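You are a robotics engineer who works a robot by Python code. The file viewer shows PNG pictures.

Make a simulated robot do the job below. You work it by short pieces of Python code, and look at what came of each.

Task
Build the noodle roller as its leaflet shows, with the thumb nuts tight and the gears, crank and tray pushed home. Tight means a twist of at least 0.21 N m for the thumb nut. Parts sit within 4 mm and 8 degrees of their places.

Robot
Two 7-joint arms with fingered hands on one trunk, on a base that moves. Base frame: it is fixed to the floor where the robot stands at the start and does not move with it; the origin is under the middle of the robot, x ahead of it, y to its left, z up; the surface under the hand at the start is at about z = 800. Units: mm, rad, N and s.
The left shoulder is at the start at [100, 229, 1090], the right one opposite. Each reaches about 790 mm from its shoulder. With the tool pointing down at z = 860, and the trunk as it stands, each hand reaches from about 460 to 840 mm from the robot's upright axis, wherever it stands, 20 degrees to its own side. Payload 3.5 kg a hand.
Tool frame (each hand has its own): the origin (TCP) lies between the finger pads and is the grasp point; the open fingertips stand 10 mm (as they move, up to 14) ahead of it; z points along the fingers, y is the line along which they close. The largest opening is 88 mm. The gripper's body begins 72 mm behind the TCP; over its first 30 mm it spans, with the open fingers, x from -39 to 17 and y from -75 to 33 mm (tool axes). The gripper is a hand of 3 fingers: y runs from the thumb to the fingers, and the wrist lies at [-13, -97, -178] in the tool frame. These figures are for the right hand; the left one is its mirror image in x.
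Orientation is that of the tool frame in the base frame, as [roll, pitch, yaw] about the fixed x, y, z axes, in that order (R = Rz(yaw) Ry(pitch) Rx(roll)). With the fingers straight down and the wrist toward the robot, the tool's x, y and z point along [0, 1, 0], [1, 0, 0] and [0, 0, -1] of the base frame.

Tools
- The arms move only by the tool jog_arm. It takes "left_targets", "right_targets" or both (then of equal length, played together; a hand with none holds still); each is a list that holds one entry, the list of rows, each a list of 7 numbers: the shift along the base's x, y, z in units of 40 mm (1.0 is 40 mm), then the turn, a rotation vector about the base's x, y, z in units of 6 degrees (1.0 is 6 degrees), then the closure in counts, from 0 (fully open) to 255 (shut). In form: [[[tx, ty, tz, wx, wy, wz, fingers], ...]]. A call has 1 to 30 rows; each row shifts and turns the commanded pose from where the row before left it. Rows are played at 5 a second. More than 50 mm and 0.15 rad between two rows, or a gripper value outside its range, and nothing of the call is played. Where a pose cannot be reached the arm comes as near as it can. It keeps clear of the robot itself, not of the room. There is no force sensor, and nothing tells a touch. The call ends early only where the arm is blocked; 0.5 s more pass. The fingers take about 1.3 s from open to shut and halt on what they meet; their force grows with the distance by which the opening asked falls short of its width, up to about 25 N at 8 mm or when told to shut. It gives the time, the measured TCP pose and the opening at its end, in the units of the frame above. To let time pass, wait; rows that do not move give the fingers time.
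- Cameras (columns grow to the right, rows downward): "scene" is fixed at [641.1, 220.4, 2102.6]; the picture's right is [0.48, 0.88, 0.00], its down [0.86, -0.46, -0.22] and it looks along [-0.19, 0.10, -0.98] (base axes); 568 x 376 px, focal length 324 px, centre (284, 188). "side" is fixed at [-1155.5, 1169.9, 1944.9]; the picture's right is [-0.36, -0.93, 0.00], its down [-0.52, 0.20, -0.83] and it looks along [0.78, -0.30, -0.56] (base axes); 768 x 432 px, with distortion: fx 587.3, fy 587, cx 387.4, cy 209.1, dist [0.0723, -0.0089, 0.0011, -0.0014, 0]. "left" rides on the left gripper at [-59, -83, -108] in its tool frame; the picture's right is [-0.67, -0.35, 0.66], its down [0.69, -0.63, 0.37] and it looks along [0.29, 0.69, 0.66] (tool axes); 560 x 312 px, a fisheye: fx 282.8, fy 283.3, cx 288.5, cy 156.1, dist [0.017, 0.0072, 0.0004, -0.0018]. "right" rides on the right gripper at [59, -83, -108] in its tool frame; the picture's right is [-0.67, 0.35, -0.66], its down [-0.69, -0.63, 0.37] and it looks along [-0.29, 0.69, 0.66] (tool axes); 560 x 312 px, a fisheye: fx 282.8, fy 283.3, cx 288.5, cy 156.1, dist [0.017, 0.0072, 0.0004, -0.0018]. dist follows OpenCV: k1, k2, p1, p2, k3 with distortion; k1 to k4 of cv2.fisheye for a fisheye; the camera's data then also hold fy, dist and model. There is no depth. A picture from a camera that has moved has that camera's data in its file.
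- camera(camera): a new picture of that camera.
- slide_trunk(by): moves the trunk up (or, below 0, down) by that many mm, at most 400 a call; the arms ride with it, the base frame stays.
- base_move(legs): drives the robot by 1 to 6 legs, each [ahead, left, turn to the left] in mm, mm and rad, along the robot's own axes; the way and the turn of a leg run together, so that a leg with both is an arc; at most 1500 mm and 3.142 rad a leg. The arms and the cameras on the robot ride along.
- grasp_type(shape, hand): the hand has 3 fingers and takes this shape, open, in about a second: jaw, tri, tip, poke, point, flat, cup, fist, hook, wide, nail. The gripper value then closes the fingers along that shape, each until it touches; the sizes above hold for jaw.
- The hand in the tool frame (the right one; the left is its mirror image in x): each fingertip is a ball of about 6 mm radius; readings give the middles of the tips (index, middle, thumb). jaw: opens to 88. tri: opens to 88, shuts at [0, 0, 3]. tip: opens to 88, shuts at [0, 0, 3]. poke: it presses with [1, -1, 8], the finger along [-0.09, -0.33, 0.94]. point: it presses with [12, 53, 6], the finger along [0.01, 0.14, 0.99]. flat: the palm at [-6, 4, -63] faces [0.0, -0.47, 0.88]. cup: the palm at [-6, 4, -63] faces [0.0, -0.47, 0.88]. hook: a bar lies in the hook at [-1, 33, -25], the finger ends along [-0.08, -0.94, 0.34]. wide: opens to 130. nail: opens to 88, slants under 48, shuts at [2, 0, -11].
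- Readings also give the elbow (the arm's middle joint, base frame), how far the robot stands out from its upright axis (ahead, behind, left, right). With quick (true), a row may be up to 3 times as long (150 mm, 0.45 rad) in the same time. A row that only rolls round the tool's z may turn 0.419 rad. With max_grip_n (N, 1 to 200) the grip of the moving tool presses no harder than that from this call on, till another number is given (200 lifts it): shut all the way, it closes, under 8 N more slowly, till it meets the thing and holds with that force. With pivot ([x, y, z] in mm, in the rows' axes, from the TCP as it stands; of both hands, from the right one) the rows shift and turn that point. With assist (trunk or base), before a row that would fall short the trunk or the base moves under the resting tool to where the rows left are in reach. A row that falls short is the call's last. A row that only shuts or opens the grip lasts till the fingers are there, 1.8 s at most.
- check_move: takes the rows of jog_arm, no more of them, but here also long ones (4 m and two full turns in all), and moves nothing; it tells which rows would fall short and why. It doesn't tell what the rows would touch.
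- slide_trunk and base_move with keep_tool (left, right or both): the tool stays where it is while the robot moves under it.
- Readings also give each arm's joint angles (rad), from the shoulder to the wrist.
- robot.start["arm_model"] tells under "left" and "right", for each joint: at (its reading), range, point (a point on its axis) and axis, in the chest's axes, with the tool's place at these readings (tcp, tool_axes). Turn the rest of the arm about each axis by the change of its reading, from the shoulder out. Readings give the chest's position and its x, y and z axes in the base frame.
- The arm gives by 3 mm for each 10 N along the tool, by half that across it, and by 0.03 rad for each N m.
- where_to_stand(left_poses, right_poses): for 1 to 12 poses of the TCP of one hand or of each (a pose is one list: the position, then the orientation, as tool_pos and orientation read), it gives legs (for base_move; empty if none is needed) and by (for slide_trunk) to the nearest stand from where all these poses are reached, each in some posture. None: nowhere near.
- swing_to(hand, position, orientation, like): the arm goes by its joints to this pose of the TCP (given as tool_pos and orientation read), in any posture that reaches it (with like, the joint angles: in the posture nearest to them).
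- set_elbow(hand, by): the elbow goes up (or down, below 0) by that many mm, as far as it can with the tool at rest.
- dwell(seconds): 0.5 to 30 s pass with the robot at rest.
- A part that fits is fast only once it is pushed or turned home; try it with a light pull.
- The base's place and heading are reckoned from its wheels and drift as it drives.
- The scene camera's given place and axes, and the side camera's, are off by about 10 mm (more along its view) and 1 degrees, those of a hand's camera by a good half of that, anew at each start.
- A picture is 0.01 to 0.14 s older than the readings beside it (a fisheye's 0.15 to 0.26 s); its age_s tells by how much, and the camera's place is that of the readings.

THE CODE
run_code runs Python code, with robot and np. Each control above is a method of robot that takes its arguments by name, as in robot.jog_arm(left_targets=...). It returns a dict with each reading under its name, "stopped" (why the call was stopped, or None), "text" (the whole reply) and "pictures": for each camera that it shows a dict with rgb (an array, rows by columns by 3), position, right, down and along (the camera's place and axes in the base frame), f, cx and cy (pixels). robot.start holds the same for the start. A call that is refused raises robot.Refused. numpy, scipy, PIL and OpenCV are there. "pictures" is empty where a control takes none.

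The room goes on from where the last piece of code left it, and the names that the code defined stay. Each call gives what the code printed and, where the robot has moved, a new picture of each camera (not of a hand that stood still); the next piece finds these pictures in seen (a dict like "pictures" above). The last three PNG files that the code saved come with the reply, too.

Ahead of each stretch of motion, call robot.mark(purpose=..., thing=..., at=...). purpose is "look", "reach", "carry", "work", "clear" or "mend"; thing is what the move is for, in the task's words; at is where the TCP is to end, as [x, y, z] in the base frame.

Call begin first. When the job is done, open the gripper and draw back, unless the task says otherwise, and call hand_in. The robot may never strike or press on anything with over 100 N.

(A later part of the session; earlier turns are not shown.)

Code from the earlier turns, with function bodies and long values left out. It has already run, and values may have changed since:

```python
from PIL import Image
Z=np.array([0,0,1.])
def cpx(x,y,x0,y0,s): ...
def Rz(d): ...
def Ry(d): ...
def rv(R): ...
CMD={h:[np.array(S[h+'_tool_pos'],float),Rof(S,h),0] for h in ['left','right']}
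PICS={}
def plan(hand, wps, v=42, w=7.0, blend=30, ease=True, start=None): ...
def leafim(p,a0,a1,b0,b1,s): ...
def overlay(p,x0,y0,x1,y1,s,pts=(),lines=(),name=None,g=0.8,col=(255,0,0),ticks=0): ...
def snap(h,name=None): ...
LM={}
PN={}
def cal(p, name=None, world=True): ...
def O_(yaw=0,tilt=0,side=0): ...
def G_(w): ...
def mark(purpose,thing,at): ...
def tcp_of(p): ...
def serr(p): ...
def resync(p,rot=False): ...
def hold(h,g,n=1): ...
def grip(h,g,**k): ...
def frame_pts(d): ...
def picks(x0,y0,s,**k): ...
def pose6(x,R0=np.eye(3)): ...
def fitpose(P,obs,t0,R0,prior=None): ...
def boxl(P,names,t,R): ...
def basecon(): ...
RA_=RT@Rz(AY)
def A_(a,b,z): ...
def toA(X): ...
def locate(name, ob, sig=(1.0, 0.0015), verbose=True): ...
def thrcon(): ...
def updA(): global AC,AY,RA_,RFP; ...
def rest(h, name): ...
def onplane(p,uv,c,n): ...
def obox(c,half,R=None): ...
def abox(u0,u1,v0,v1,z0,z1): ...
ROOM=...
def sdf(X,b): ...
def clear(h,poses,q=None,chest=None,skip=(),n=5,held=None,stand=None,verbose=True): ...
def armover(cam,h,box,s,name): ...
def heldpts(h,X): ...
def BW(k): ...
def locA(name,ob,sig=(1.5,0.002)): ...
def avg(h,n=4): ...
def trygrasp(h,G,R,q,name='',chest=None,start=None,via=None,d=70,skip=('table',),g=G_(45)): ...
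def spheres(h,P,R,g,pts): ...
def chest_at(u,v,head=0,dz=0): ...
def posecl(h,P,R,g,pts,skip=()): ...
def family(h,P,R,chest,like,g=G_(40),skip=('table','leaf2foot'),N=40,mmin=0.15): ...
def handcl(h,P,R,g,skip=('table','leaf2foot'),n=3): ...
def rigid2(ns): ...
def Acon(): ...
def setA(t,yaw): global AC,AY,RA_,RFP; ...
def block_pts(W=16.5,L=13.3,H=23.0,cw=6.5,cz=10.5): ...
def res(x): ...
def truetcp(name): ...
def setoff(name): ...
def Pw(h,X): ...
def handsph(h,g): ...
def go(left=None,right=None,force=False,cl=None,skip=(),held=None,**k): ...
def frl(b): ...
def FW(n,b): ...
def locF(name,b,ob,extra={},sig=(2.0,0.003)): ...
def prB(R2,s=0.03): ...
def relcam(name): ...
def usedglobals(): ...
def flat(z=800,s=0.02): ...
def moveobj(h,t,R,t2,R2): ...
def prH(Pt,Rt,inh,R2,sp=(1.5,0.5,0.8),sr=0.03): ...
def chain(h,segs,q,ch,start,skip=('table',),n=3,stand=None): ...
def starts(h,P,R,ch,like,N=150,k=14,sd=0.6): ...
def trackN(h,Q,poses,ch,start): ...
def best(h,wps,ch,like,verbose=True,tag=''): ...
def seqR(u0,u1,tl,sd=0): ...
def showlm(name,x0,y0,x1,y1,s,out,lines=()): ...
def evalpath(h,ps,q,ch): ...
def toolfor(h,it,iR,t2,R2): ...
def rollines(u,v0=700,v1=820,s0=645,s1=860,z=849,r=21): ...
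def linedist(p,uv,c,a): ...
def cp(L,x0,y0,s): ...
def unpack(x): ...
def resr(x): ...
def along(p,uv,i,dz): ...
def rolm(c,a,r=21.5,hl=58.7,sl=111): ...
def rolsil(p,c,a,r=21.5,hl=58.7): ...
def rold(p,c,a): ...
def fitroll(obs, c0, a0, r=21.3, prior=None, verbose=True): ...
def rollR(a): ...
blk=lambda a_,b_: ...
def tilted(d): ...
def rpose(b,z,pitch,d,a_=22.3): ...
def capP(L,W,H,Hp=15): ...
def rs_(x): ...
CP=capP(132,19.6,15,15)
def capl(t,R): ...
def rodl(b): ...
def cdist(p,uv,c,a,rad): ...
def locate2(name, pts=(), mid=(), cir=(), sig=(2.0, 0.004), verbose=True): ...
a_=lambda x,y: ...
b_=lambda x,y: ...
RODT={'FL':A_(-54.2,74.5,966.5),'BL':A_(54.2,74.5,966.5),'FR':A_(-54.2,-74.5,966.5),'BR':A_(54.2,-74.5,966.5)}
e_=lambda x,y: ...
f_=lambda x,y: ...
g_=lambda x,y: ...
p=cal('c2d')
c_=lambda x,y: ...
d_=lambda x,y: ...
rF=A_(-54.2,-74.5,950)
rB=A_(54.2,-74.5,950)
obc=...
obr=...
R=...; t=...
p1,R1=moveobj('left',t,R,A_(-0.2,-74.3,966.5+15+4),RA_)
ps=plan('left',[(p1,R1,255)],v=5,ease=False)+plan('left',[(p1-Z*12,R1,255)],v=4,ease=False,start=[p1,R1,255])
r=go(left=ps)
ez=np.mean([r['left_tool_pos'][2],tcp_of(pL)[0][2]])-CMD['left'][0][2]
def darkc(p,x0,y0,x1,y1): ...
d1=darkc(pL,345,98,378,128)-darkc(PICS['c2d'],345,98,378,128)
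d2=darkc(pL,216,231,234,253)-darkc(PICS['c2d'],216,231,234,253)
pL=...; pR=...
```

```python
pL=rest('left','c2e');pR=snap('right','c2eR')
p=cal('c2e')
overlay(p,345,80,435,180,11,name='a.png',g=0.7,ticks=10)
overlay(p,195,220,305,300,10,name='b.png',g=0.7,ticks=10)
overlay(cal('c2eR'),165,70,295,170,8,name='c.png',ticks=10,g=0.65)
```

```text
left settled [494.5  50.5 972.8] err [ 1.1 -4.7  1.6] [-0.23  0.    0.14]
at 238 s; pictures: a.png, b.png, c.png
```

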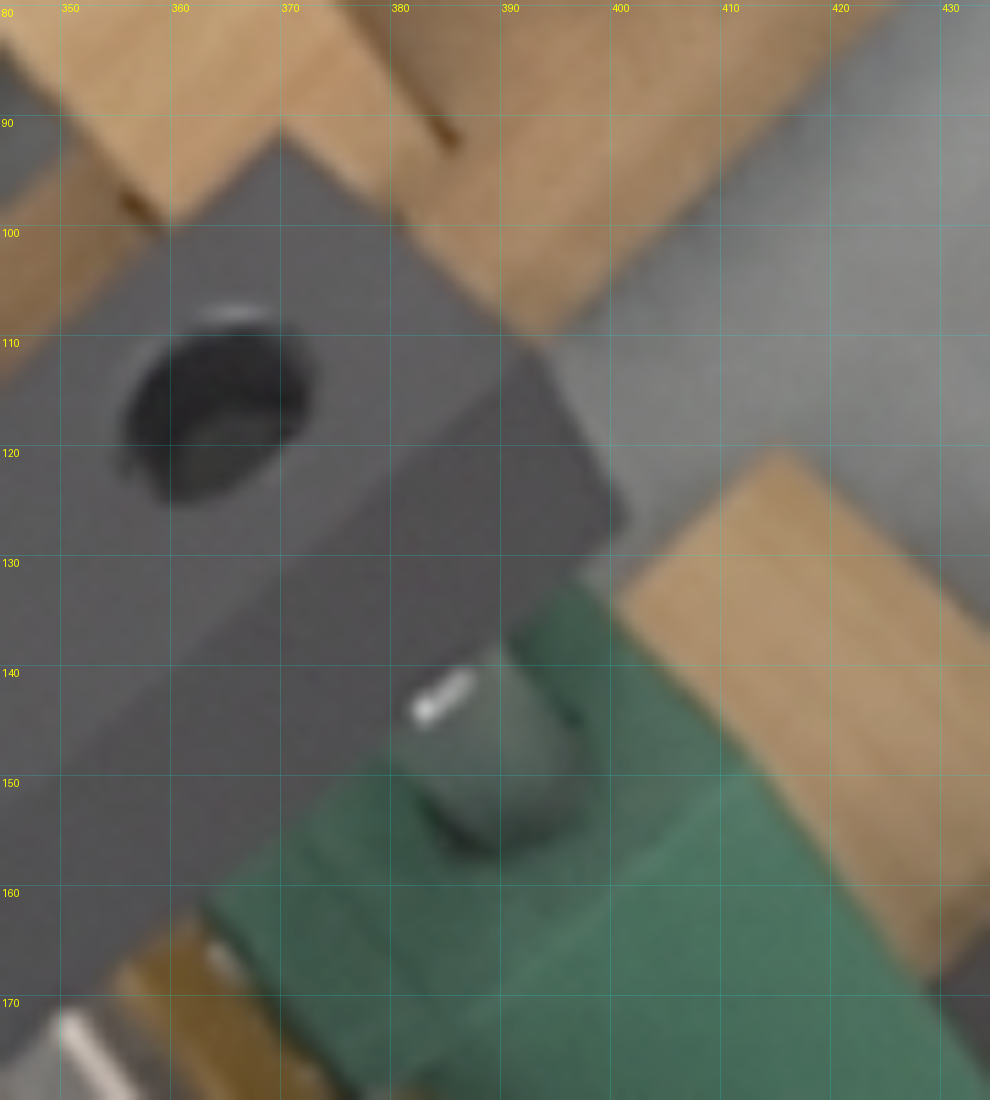

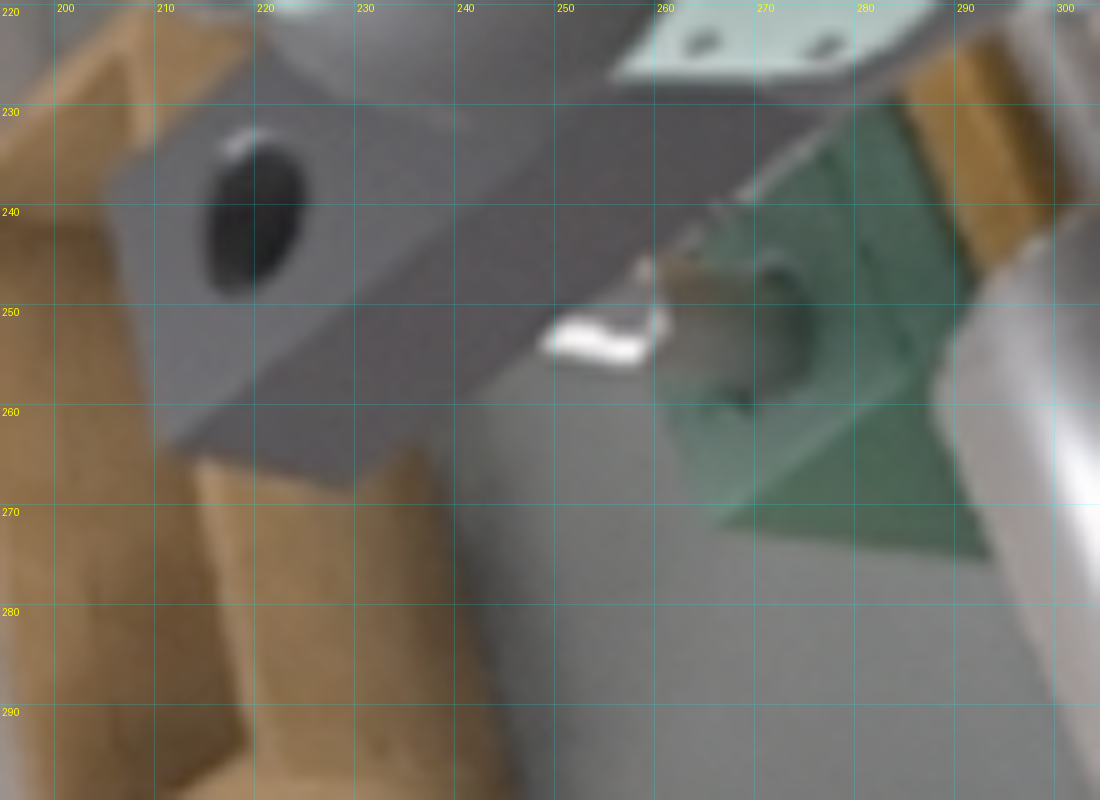

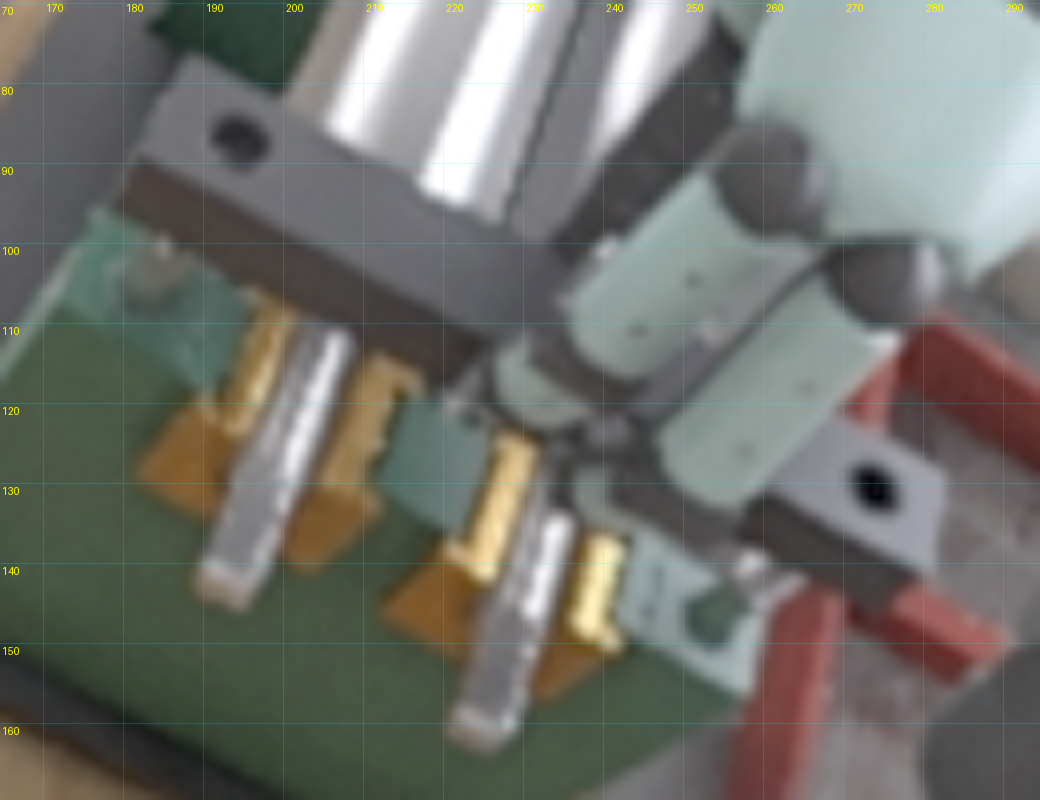

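```python
b2=lambda x,y:np.array(cpx(x,y,195,220,10));d2_=lambda x,y:np.array(cpx(x,y,165,70,8))
locate2('c2e',pts=[(A_(-84,-94.6,832),np.array(cpx(1006,476,190,40,4)),1),(A_(-95,-150,825.5),a_(780,442),.7),(FW('tFR',-74.5),a_(752,765),.7),(FW('tBR',-74.5),a_(572,573),.7),(FW('tFL',-74.5),b2(705,528),.7),(FW('bFR',-74.5),np.array(cpx(1022,621,190,40,4)),.7)],
  mid=[(b2(680,262),b2(640,370),rB,Z)],cir=[([a_(425,728),a_(470,695)],A_(-54.2,-74.5,947),Z,4),([b2(667,315)],A_(54.2,-74.5,947),Z,4)])
locate2('c2eR',pts=[(FW('tFR',-74.5),d2_(97,203),.7),(FW('tBR',-74.5),d2_(48,305),.7),(FW('tBL',-74.5),d2_(750,700),.7),(A_(-84,94.6,832),d_(138,203),1),(A_(-95,150,825.5),d_(175,82),.7)])
obc={**picks(345,80,11,FR=(280,125),FL=(535,347),FLb=(636,522),hF=(217,412)),**picks(195,220,10,BR=(103,187),BL=(162,448),BLb=(345,492),hB=(254,217))}
obr=picks(165,70,8,FL=(183,50),FR=(135,152),FRb=(105,203),BRb=(868,620),BR=(937,585),BL=(947,470),hF=(240,143),hB=(874,490))
for o in({'c2e':obc},{'c2e':obc,'c2eR':obr}):
    t,R=fitpose(CP,o,t,R)
    print(toA(t),[toA(t+R@(CP[k]-[0,0,15])).round(1) for k in('hF','hB')],[toA(t+R@(CP[k])).round(1) for k in('hF','hB')],np.degrees(RA_.T@rv(R@RA_.T)).round(2))
```

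```text
locate c2e [-1.   2.3  2.4] [ 0.11 -0.07 -0.37] [-0.4 -0.2 -0.1  0.2  0.9  0.3 -0.8 -1.   1.7  0.1  0.4  0.2  0.1  0.1  0.1  0.4]
locate c2eR [ 2.3  1.4 -1.3] [-0.11 -0.05 -0.05] [ 0.2  0.8  0.4 -0.1 -0.5 -0.2  0.2 -0.1 -0.3 -0.3]
rms 0.29 max 0.69 t [492.7  53.1 976.6] sd [0.2 0.4 0.5] [0.89 0.57 0.47]
[[ 0.998 -0.016 -0.064]
 [ 0.017  1.     0.01 ]
 [ 0.064 -0.011  0.998]]
[ -1.50258877 -73.51475053 976.64219714] [array([-54.6, -73.9, 958.2]), array([ 53.5, -73.4, 965.2])] [array([-55.6, -73.8, 973.2]), array([ 52.6, -73.3, 980.1])] [-0.6  -3.69  0.24]
rms 0.60 max 1.59 t [492.6  52.4 975.8] sd [0.1 0.2 0.2] [0.91 0.17 0.15]
[[ 0.997 -0.024 -0.072]
 [ 0.023  1.    -0.006]
 [ 0.072  0.005  0.997]]
[ -1.59904494 -74.19402999 975.83980441] [array([-54.6, -74.7, 957. ]), array([ 53.5, -73.5, 964.8])] [array([-55.7, -74.8, 971.9]), array([ 52.5, -73.6, 979.7])] [ 0.29 -4.13  0.64]
at 238 s; pictures: none, as the robot has not moved
```

```python
Rm=RA_@Rz(-0.2)@Ry(-4.0)
pa,Ra=moveobj('left',t,R,A_(-0.7,-74.7,976),Rm)
pb,Rb=moveobj('left',t,R,A_(0.1,-74.6,974.5),RA_@Rz(-0.1)@Ry(0.5))
ps=[(pa,Ra,255),(pa,Ra,255)]+plan('left',[(pb,Rb,255)],v=3,w=1.6,ease=False,start=[pa,Ra,255])+[(pb-Z*3,Rb,255),(pb-Z*6,Rb,255)]
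go(left=ps)
pL=rest('left','c2f');pR=snap('right','c2fR')
overlay(pL,190,40,450,312,4,name='a.png',g=0.6)
overlay(cal(pR,'c2eR'),160,30,320,170,7,lines=capl(A_(0,-74.5,968.5),RA_)+rodl(-74.5),name='b.png')
```

```text
left ok rows 7 min margin 0.58 j2 row 6 err 0.0 camgap 83 max dq 0.04 elbow zmin 1097 end elb [ 303.  333. 1102.] q [ 1.26  0.18 -0.67  0.94  1.87 -1.63 -0.29]
  clear: [('rollF', (19, 'thumb', 6)), ('rollR', (19, 'thumb', 6)), ('frameR', (22, 'fing', 6)), ('rollR2', (22, 'thumb', 6))]
t 239.9 stopped None base [-73.6, 111.6, 0.324] chest [-75.2, 110.5, 1198.9]
left T [495.1  51.  966.9] err [ 0.4 -4.   3.1] rot err [0.22 0.01 0.01] w 15.3 elb [ 305.  335. 1102.] q [ 1.27  0.18 -0.67  0.96  1.87 -1.63 -0.27]
left settled [496.1  50.5 965.8] err [ 1.4 -4.3  2.1] [ 0.17 -0.13 -0.03]
at 240 s; pictures: scene, left, side, a.png, b.png
```

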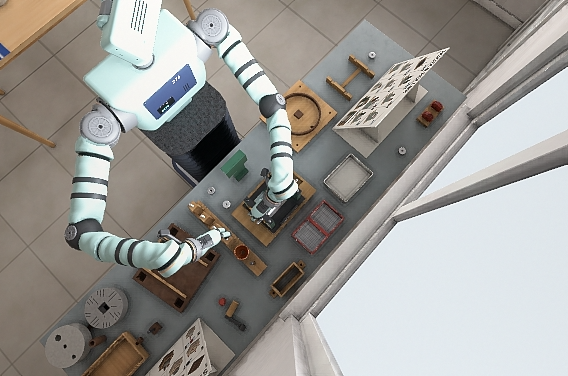

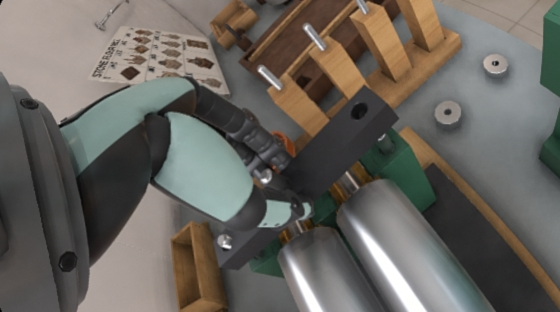

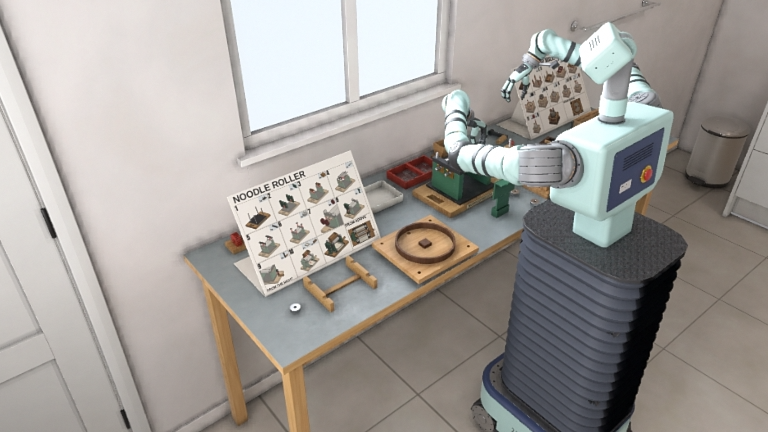

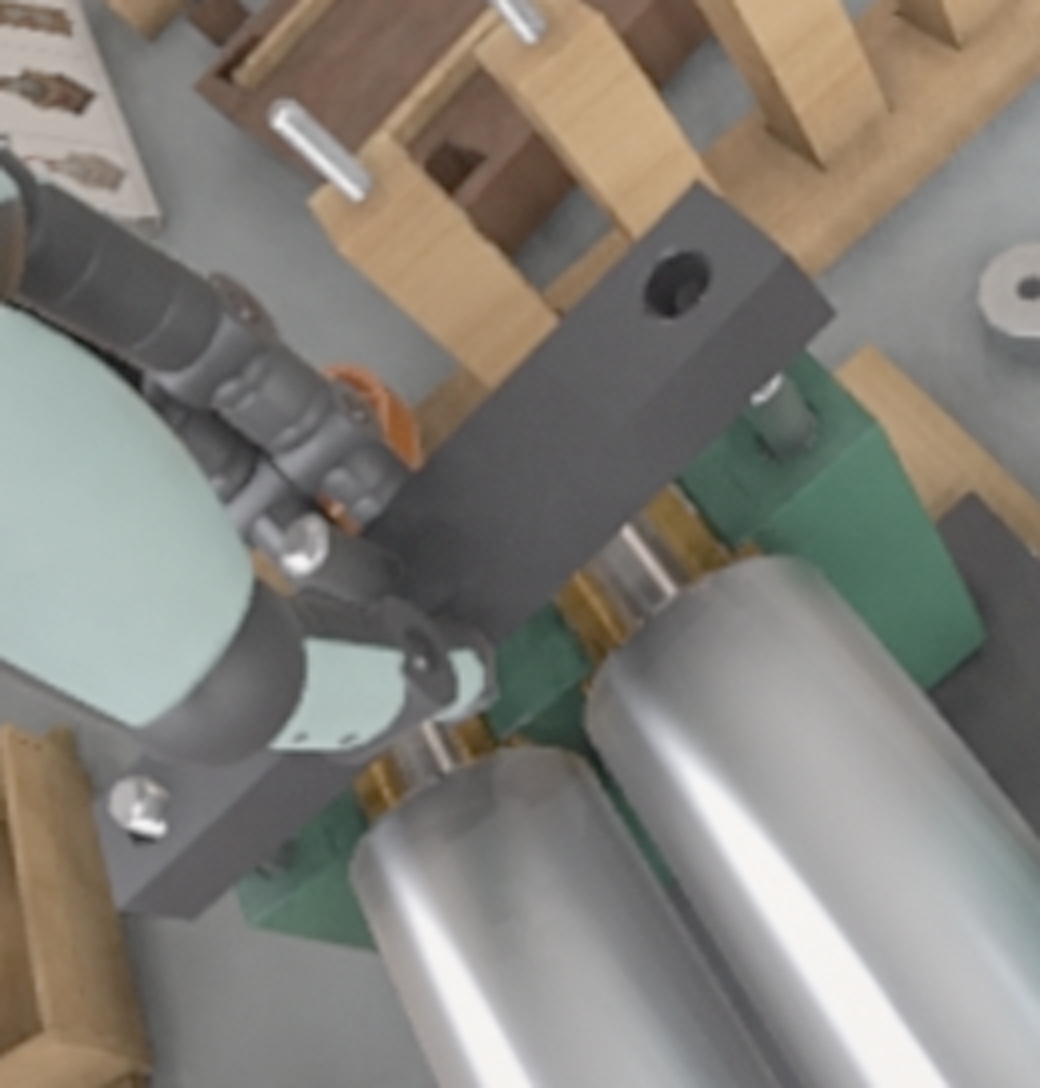

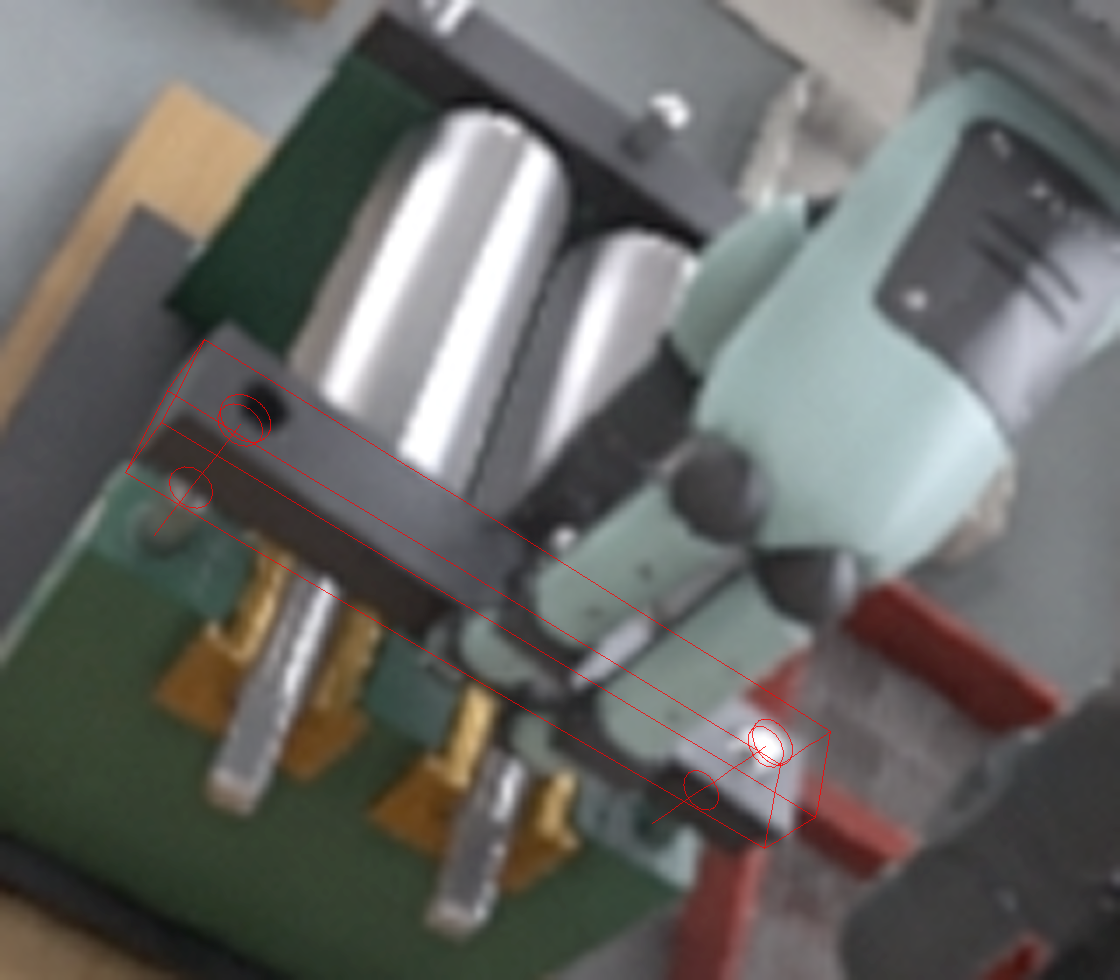

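```python
e_=lambda x,y:np.array(cpx(x,y,190,40,4))
locate2('c2f',pts=[(A_(-84,-94.6,832),e_(972,492),1),(A_(-95,-150,825.5),e_(868,346),.7),(FW('tFR',-74.5),e_(882,428),.7),(FW('tFL',-74.5),e_(252,922),.7),(FW('tBL',-74.5),e_(238,884),.5),(FW('bFR',-74.5),e_(985,641),.7),(RODT['BR'],e_(128,801),.7)])
locate2('c2fR',pts=[(RODT['BR'],d_(762,747),1),(FW('tBR',-74.5),d_(78,548),.7),(FW('tBL',-74.5),d_(690,890),.7),(A_(-84,94.6,832),d_(138,203),1),(A_(-95,150,825.5),d_(175,82),.7)])
obc=picks(190,40,4,FR=(699,180),FL=(790,257),FLb=(835,314),hF=(676,285),BL=(120,908),BLb=(192,919),BR=(95,803),pin=(300,542))
obr=picks(160,30,7,FL=(228,320),FR=(182,415),FRb=(138,463),BRb=(742,852),BR=(788,832),hF=(265,403))
for o in({'c2f':obc},{'c2f':obc,'c2fR':obr}):
    t,R=fitpose(CP,o,t,R)
    print(toA(t),[toA(t+R@(CP[k]-[0,0,15])).round(1) for k in('hF','hB')],[toA(t+R@(CP[k])).round(1) for k in('hF','hB')],np.degrees(RA_.T@rv(R@RA_.T)).round(2))
```

```text
locate c2f [-0.3  3.1  1. ] [ 0.2  -0.06 -0.27] [-0.6  0.4  0.1 -0.6  0.  -0.1  1.   1.1 -1.4 -6.   0.5 -0.3 -0.   0.2]
locate c2fR [1.8 1.2 0.1] [-0.06 -0.02  0.02] [ 0.2  0.   0.4  0.  -0.6 -0.   0.2  0.1 -0.4 -0.2]
rms 0.37 max 0.50 t [495.   52.5 967.6] sd [0.1 0.3 0.3] [0.8  0.32 0.28]
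[[ 0.995 -0.014  0.099]
 [ 0.015  1.    -0.007]
 [-0.099  0.008  0.995]]
[  0.79281464 -74.14878114 967.58942875] [array([-54.6, -74.2, 958. ]), array([ 53.2, -73.9, 947.3])] [array([-53.1, -74.3, 973. ]), array([ 54.7, -74. , 962.2])] [0.47 5.7  0.11]
rms 0.54 max 1.31 t [495.   52.6 967.7] sd [0.1 0.2 0.2] [0.76 0.17 0.17]
[[ 0.995 -0.015  0.098]
 [ 0.016  1.    -0.009]
 [-0.098  0.011  0.995]]
[  0.80365247 -74.05769439 967.69683366] [array([-54.6, -74.1, 958.1]), array([ 53.3, -73.7, 947.4])] [array([-53.1, -74.3, 973. ]), array([ 54.7, -73.9, 962.4])] [0.61 5.64 0.18]
at 240 s; pictures: none, as the robot has not moved
```

```python
pa,Ra=moveobj('left',t,R,A_(-0.2,-74.4,972.5),RA_@Ry(0.0))
ps=plan('left',[(pa,Ra,255)],v=3,w=2,ease=False)+[(pa,Ra,255)]+plan('left',[(pa-Z*12,Ra,255)],v=4,ease=False,start=[pa,Ra,255])
go(left=ps)
pL=rest('left','c2g');pR=snap('right','c2gR')
overlay(pL,190,40,450,312,4,name='a.png',g=0.6)
overlay(cal(pR,'c2eR'),160,30,320,170,7,lines=capl(A_(0,-74.5,960.5),RA_)+rodl(-74.5),name='b.png')
```

```text
left ok rows 7 min margin 0.59 j2 row 0 err 0.0 camgap 85 max dq 0.05 elbow zmin 1087 end elb [ 298.  347. 1087.] q [ 1.2   0.21 -0.68  1.07  1.76 -1.55 -0.3 ]
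  clear: [('rollF', (13, 'thumb', 6)), ('rollR', (13, 'thumb', 6)), ('frameR', (16, 'thumb', 6)), ('rollF2', (18, 'thumb', 6))]
t 241.6 stopped None base [-73.6, 111.6, 0.324] chest [-75.2, 110.9, 1198.9]
left T [493.7  49.1 957.5] err [-0.3 -5.5  0.9] rot err [ 0.2  -0.02 -0.11] w 15.3 elb [ 297.  348. 1090.] q [ 1.21  0.2  -0.69  1.08  1.76 -1.56 -0.28]
left settled [494.4  49.7 957.9] err [ 0.4 -4.7  1.3] [ 0.08 -0.06 -0.1 ]
at 242 s; pictures: scene, left, side, a.png, b.png
```

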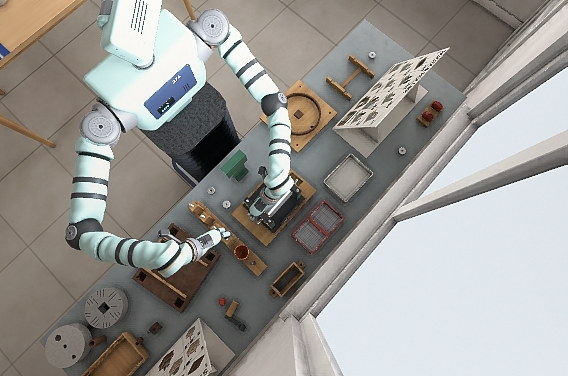

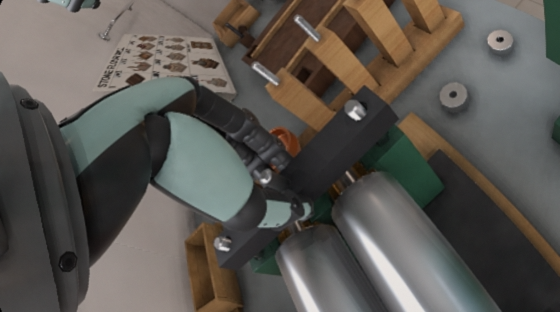

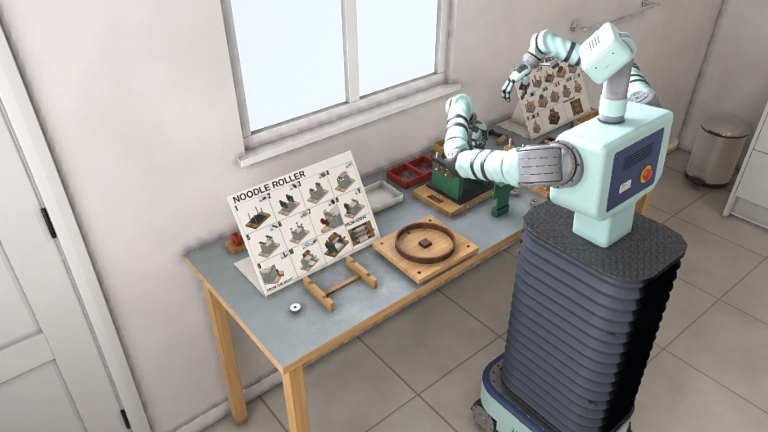

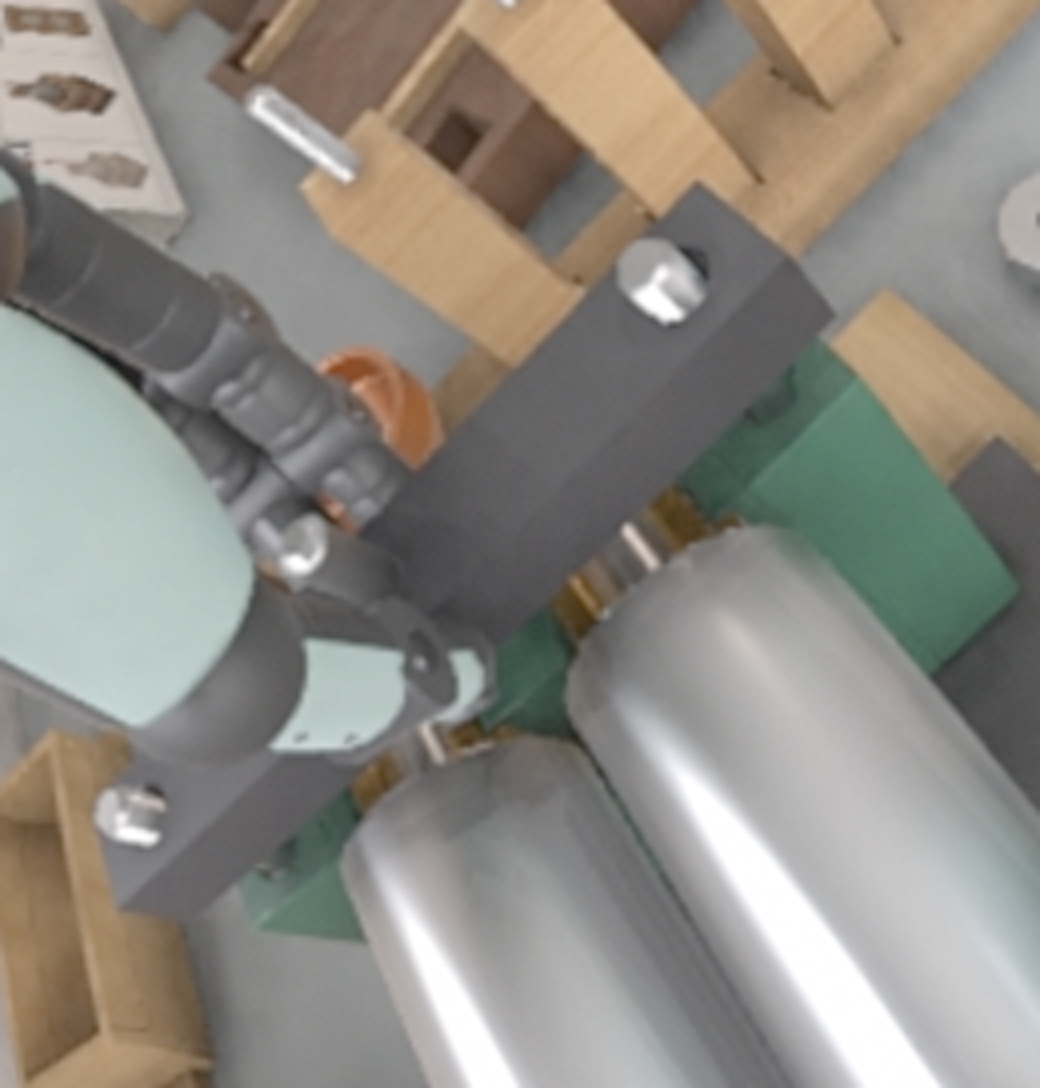

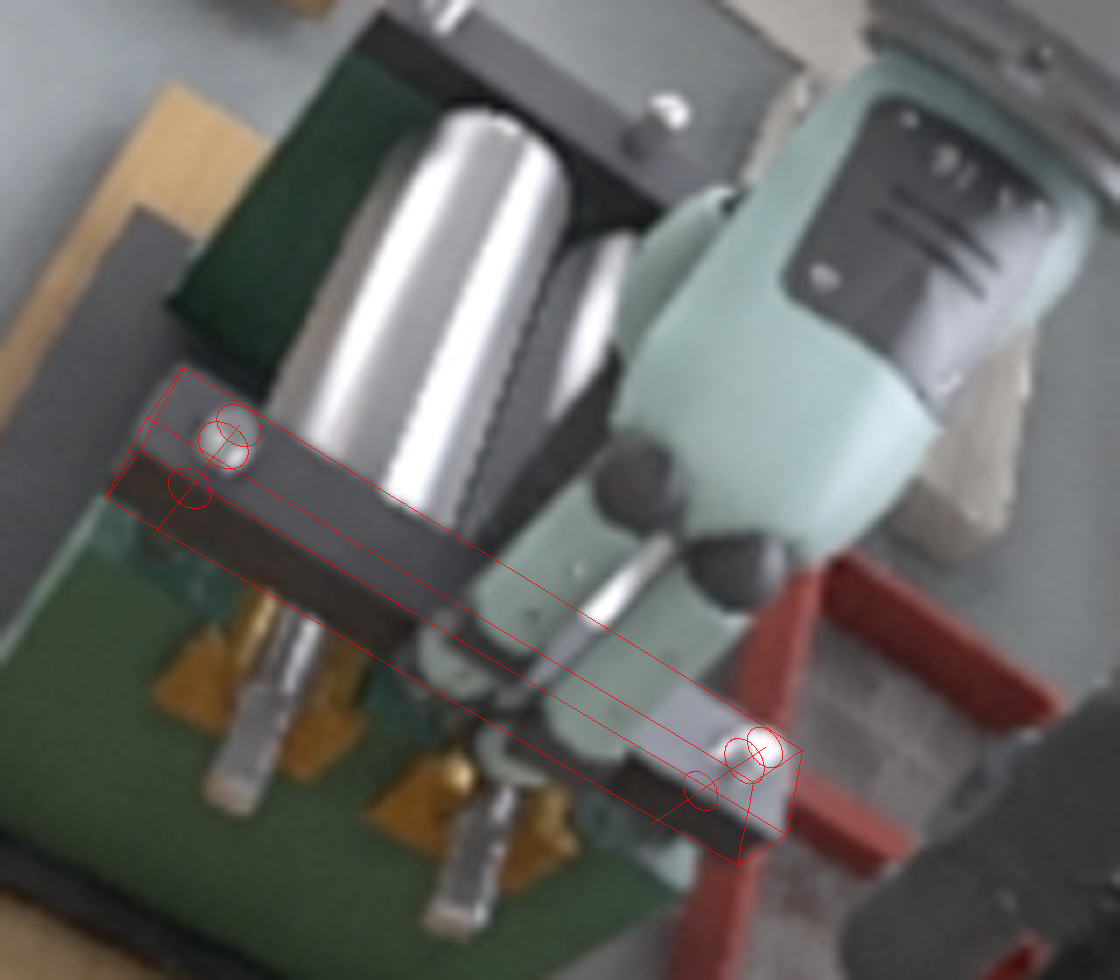

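```python
P,R0,g=CMD['left']
go(left=plan('left',[(P-Z*12.5,R0,255)],v=4.5,ease=False))
mark('clear','cap',P+Z*45)
grip('left',G_(31),max_grip_n=11)
go(left=plan('left',[(P+Z*45,R0,G_(38))],v=26))
pL=rest('left','c2h');pR=snap('right','c2hR')
overlay(pL,190,40,560,312,3,name='a.png',g=0.6)
overlay(cal(pR,'c2eR'),160,0,320,170,6,lines=capl(A_(0,-74.5,946),RA_)+capl(A_(0,74.5,946),RA_),name='b.png')
ROOM['capR']=obox(A_(0,-74.5,938.5),[66,10,7.5]);ROOM['pinR']=obox(A_(0,-74.5,953),[4,4,8])
```

```text
left ok rows 3 min margin 0.60 j2 row 2 err 0.0 camgap 87 max dq 0.03 elbow zmin 1081 end elb [ 295.  345. 1081.] q [ 1.19  0.2  -0.69  1.06  1.74 -1.53 -0.33]
  clear: [('frameR', (3, 'thumb', 2)), ('rollF', (5, 'thumb', 2)), ('rollR', (5, 'thumb', 2)), ('rollF2', (10, 'thumb', 2))]
t 242.5 stopped None base [-73.6, 111.6, 0.324] chest [-75.4, 110.9, 1198.9]
left T [493.4  50.  945.3] err [-0.6 -4.6  1.2] rot err [-0.09  0.04 -0.17] w 15.4 elb [ 297.  346. 1081.] q [ 1.2   0.2  -0.69  1.07  1.74 -1.54 -0.31]
t 243.9 stopped None base [-73.6, 111.6, 0.324] chest [-75.3, 110.9, 1198.9]
left T [493.3  50.5 945.1] err [-0.7 -4.1  1. ] rot err [ 0.14 -0.02 -0.23] w 29.0 elb [ 294.  346. 1083.] q [ 1.19  0.2  -0.69  1.07  1.74 -1.54 -0.31]
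[[-4.8, 20.2, 4.3], [9.7, 21.6, 2.6], [0.3, -22.0, 2.6]]
left ok rows 4 min margin 0.61 j2 row 0 err 0.0 camgap 86 max dq 0.04 elbow zmin 1086 end elb [ 307.  349. 1109.] q [ 1.28  0.24 -0.67  1.11  1.83 -1.62 -0.21]
  clear: [('rollF', (9, 'thumb', 0)), ('rollR', (9, 'thumb', 0)), ('rollF2', (15, 'thumb', 0)), ('rollR2', (15, 'thumb', 0))]
t 245.2 stopped None base [-73.6, 111.6, 0.324] chest [-75.3, 110.9, 1198.9]
left T [ 496.1   50.9 1003.2] err [ 2.1 -3.7  1.6] rot err [ 0.14 -0.02 -0.23] w 36.9 elb [ 305.  349. 1111.] q [ 1.29  0.23 -0.67  1.11  1.83 -1.63 -0.2 ]
left settled [ 496.3   50.  1003.4] err [ 2.4 -4.4  1.8] [ 0.18 -0.08 -0.21]
at 245 s; pictures: scene, left, side, a.png, b.png
```

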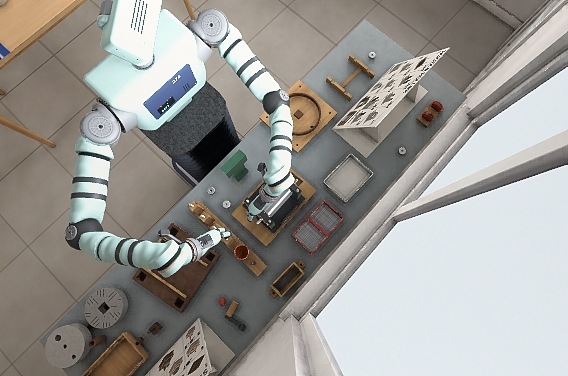

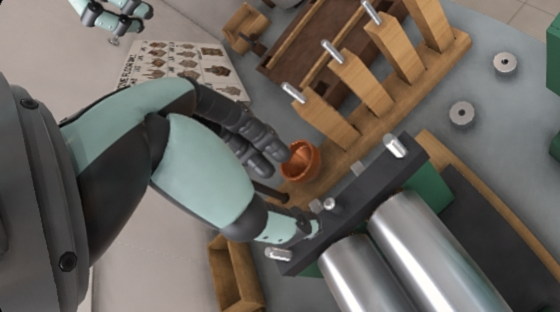

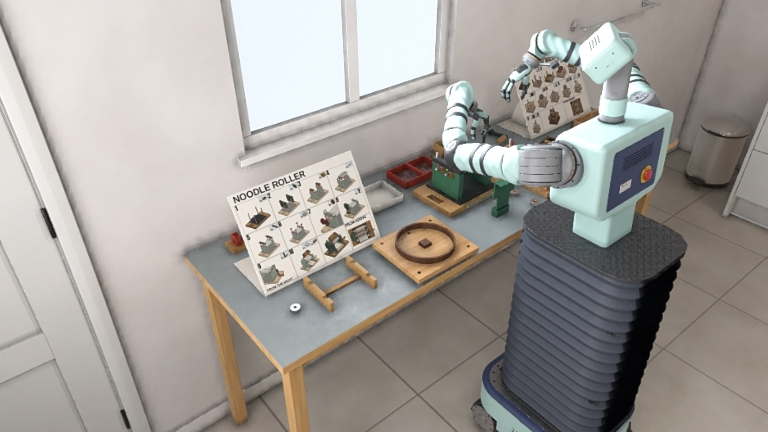

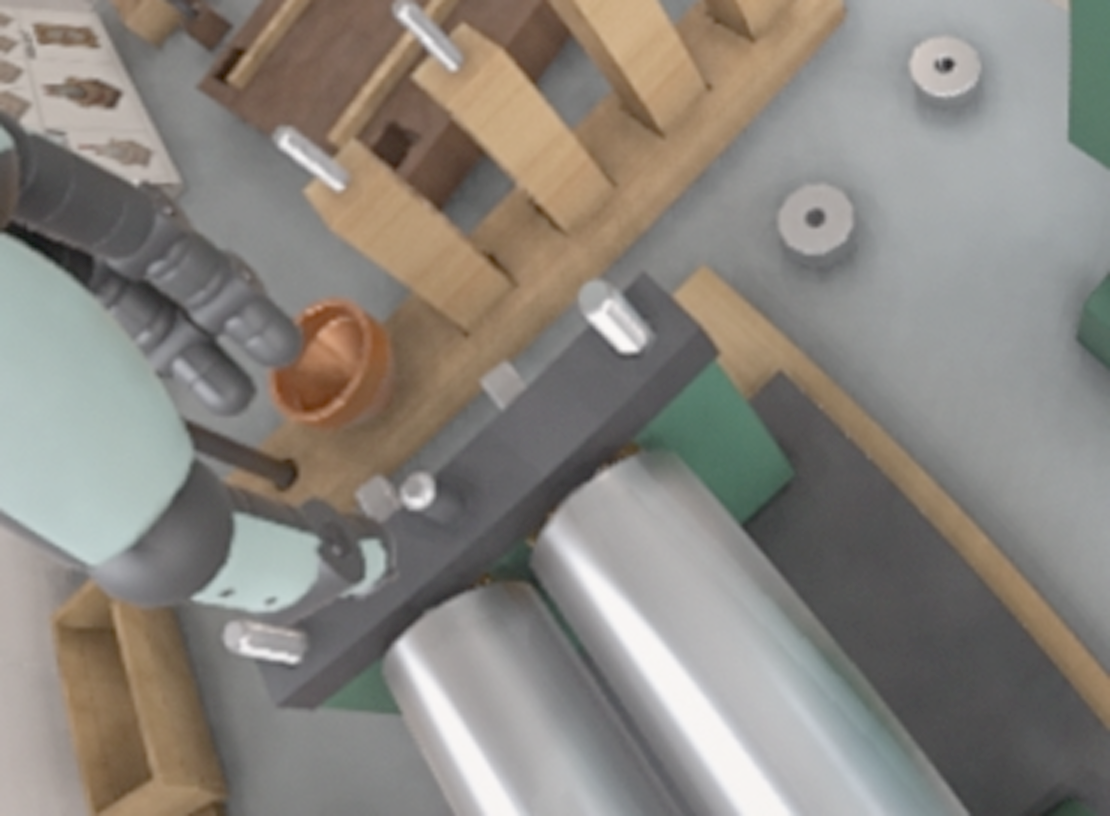

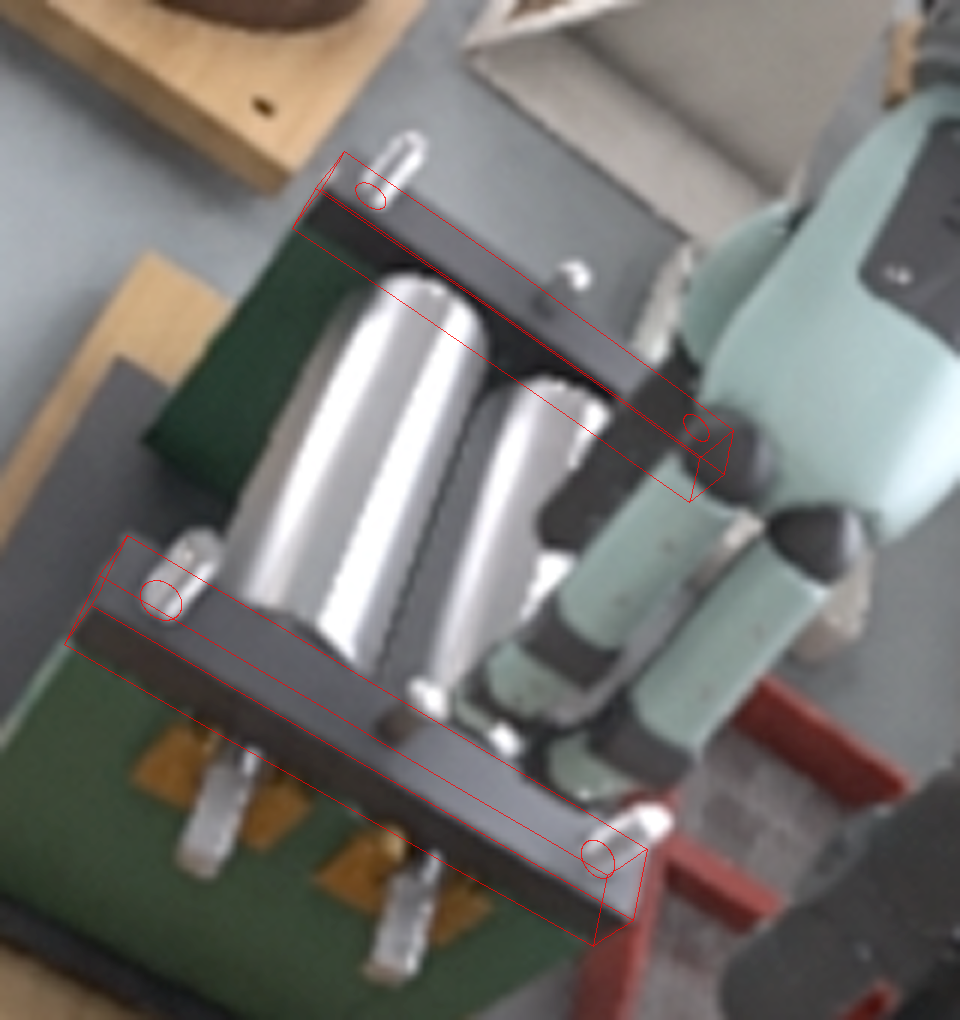

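```python
for k,n in(('leafA','a.png'),('leafB','b.png')):
    im=leafim(PICS[k],0,1,0,1,3.2)
    (im if hasattr(im,'save') else Image.fromarray(im)).save(n)
overlay(cal('c2h'),435,40,535,140,10,name='c.png',ticks=10)
```

```text
at 245 s; pictures: a.png, b.png, c.png
```

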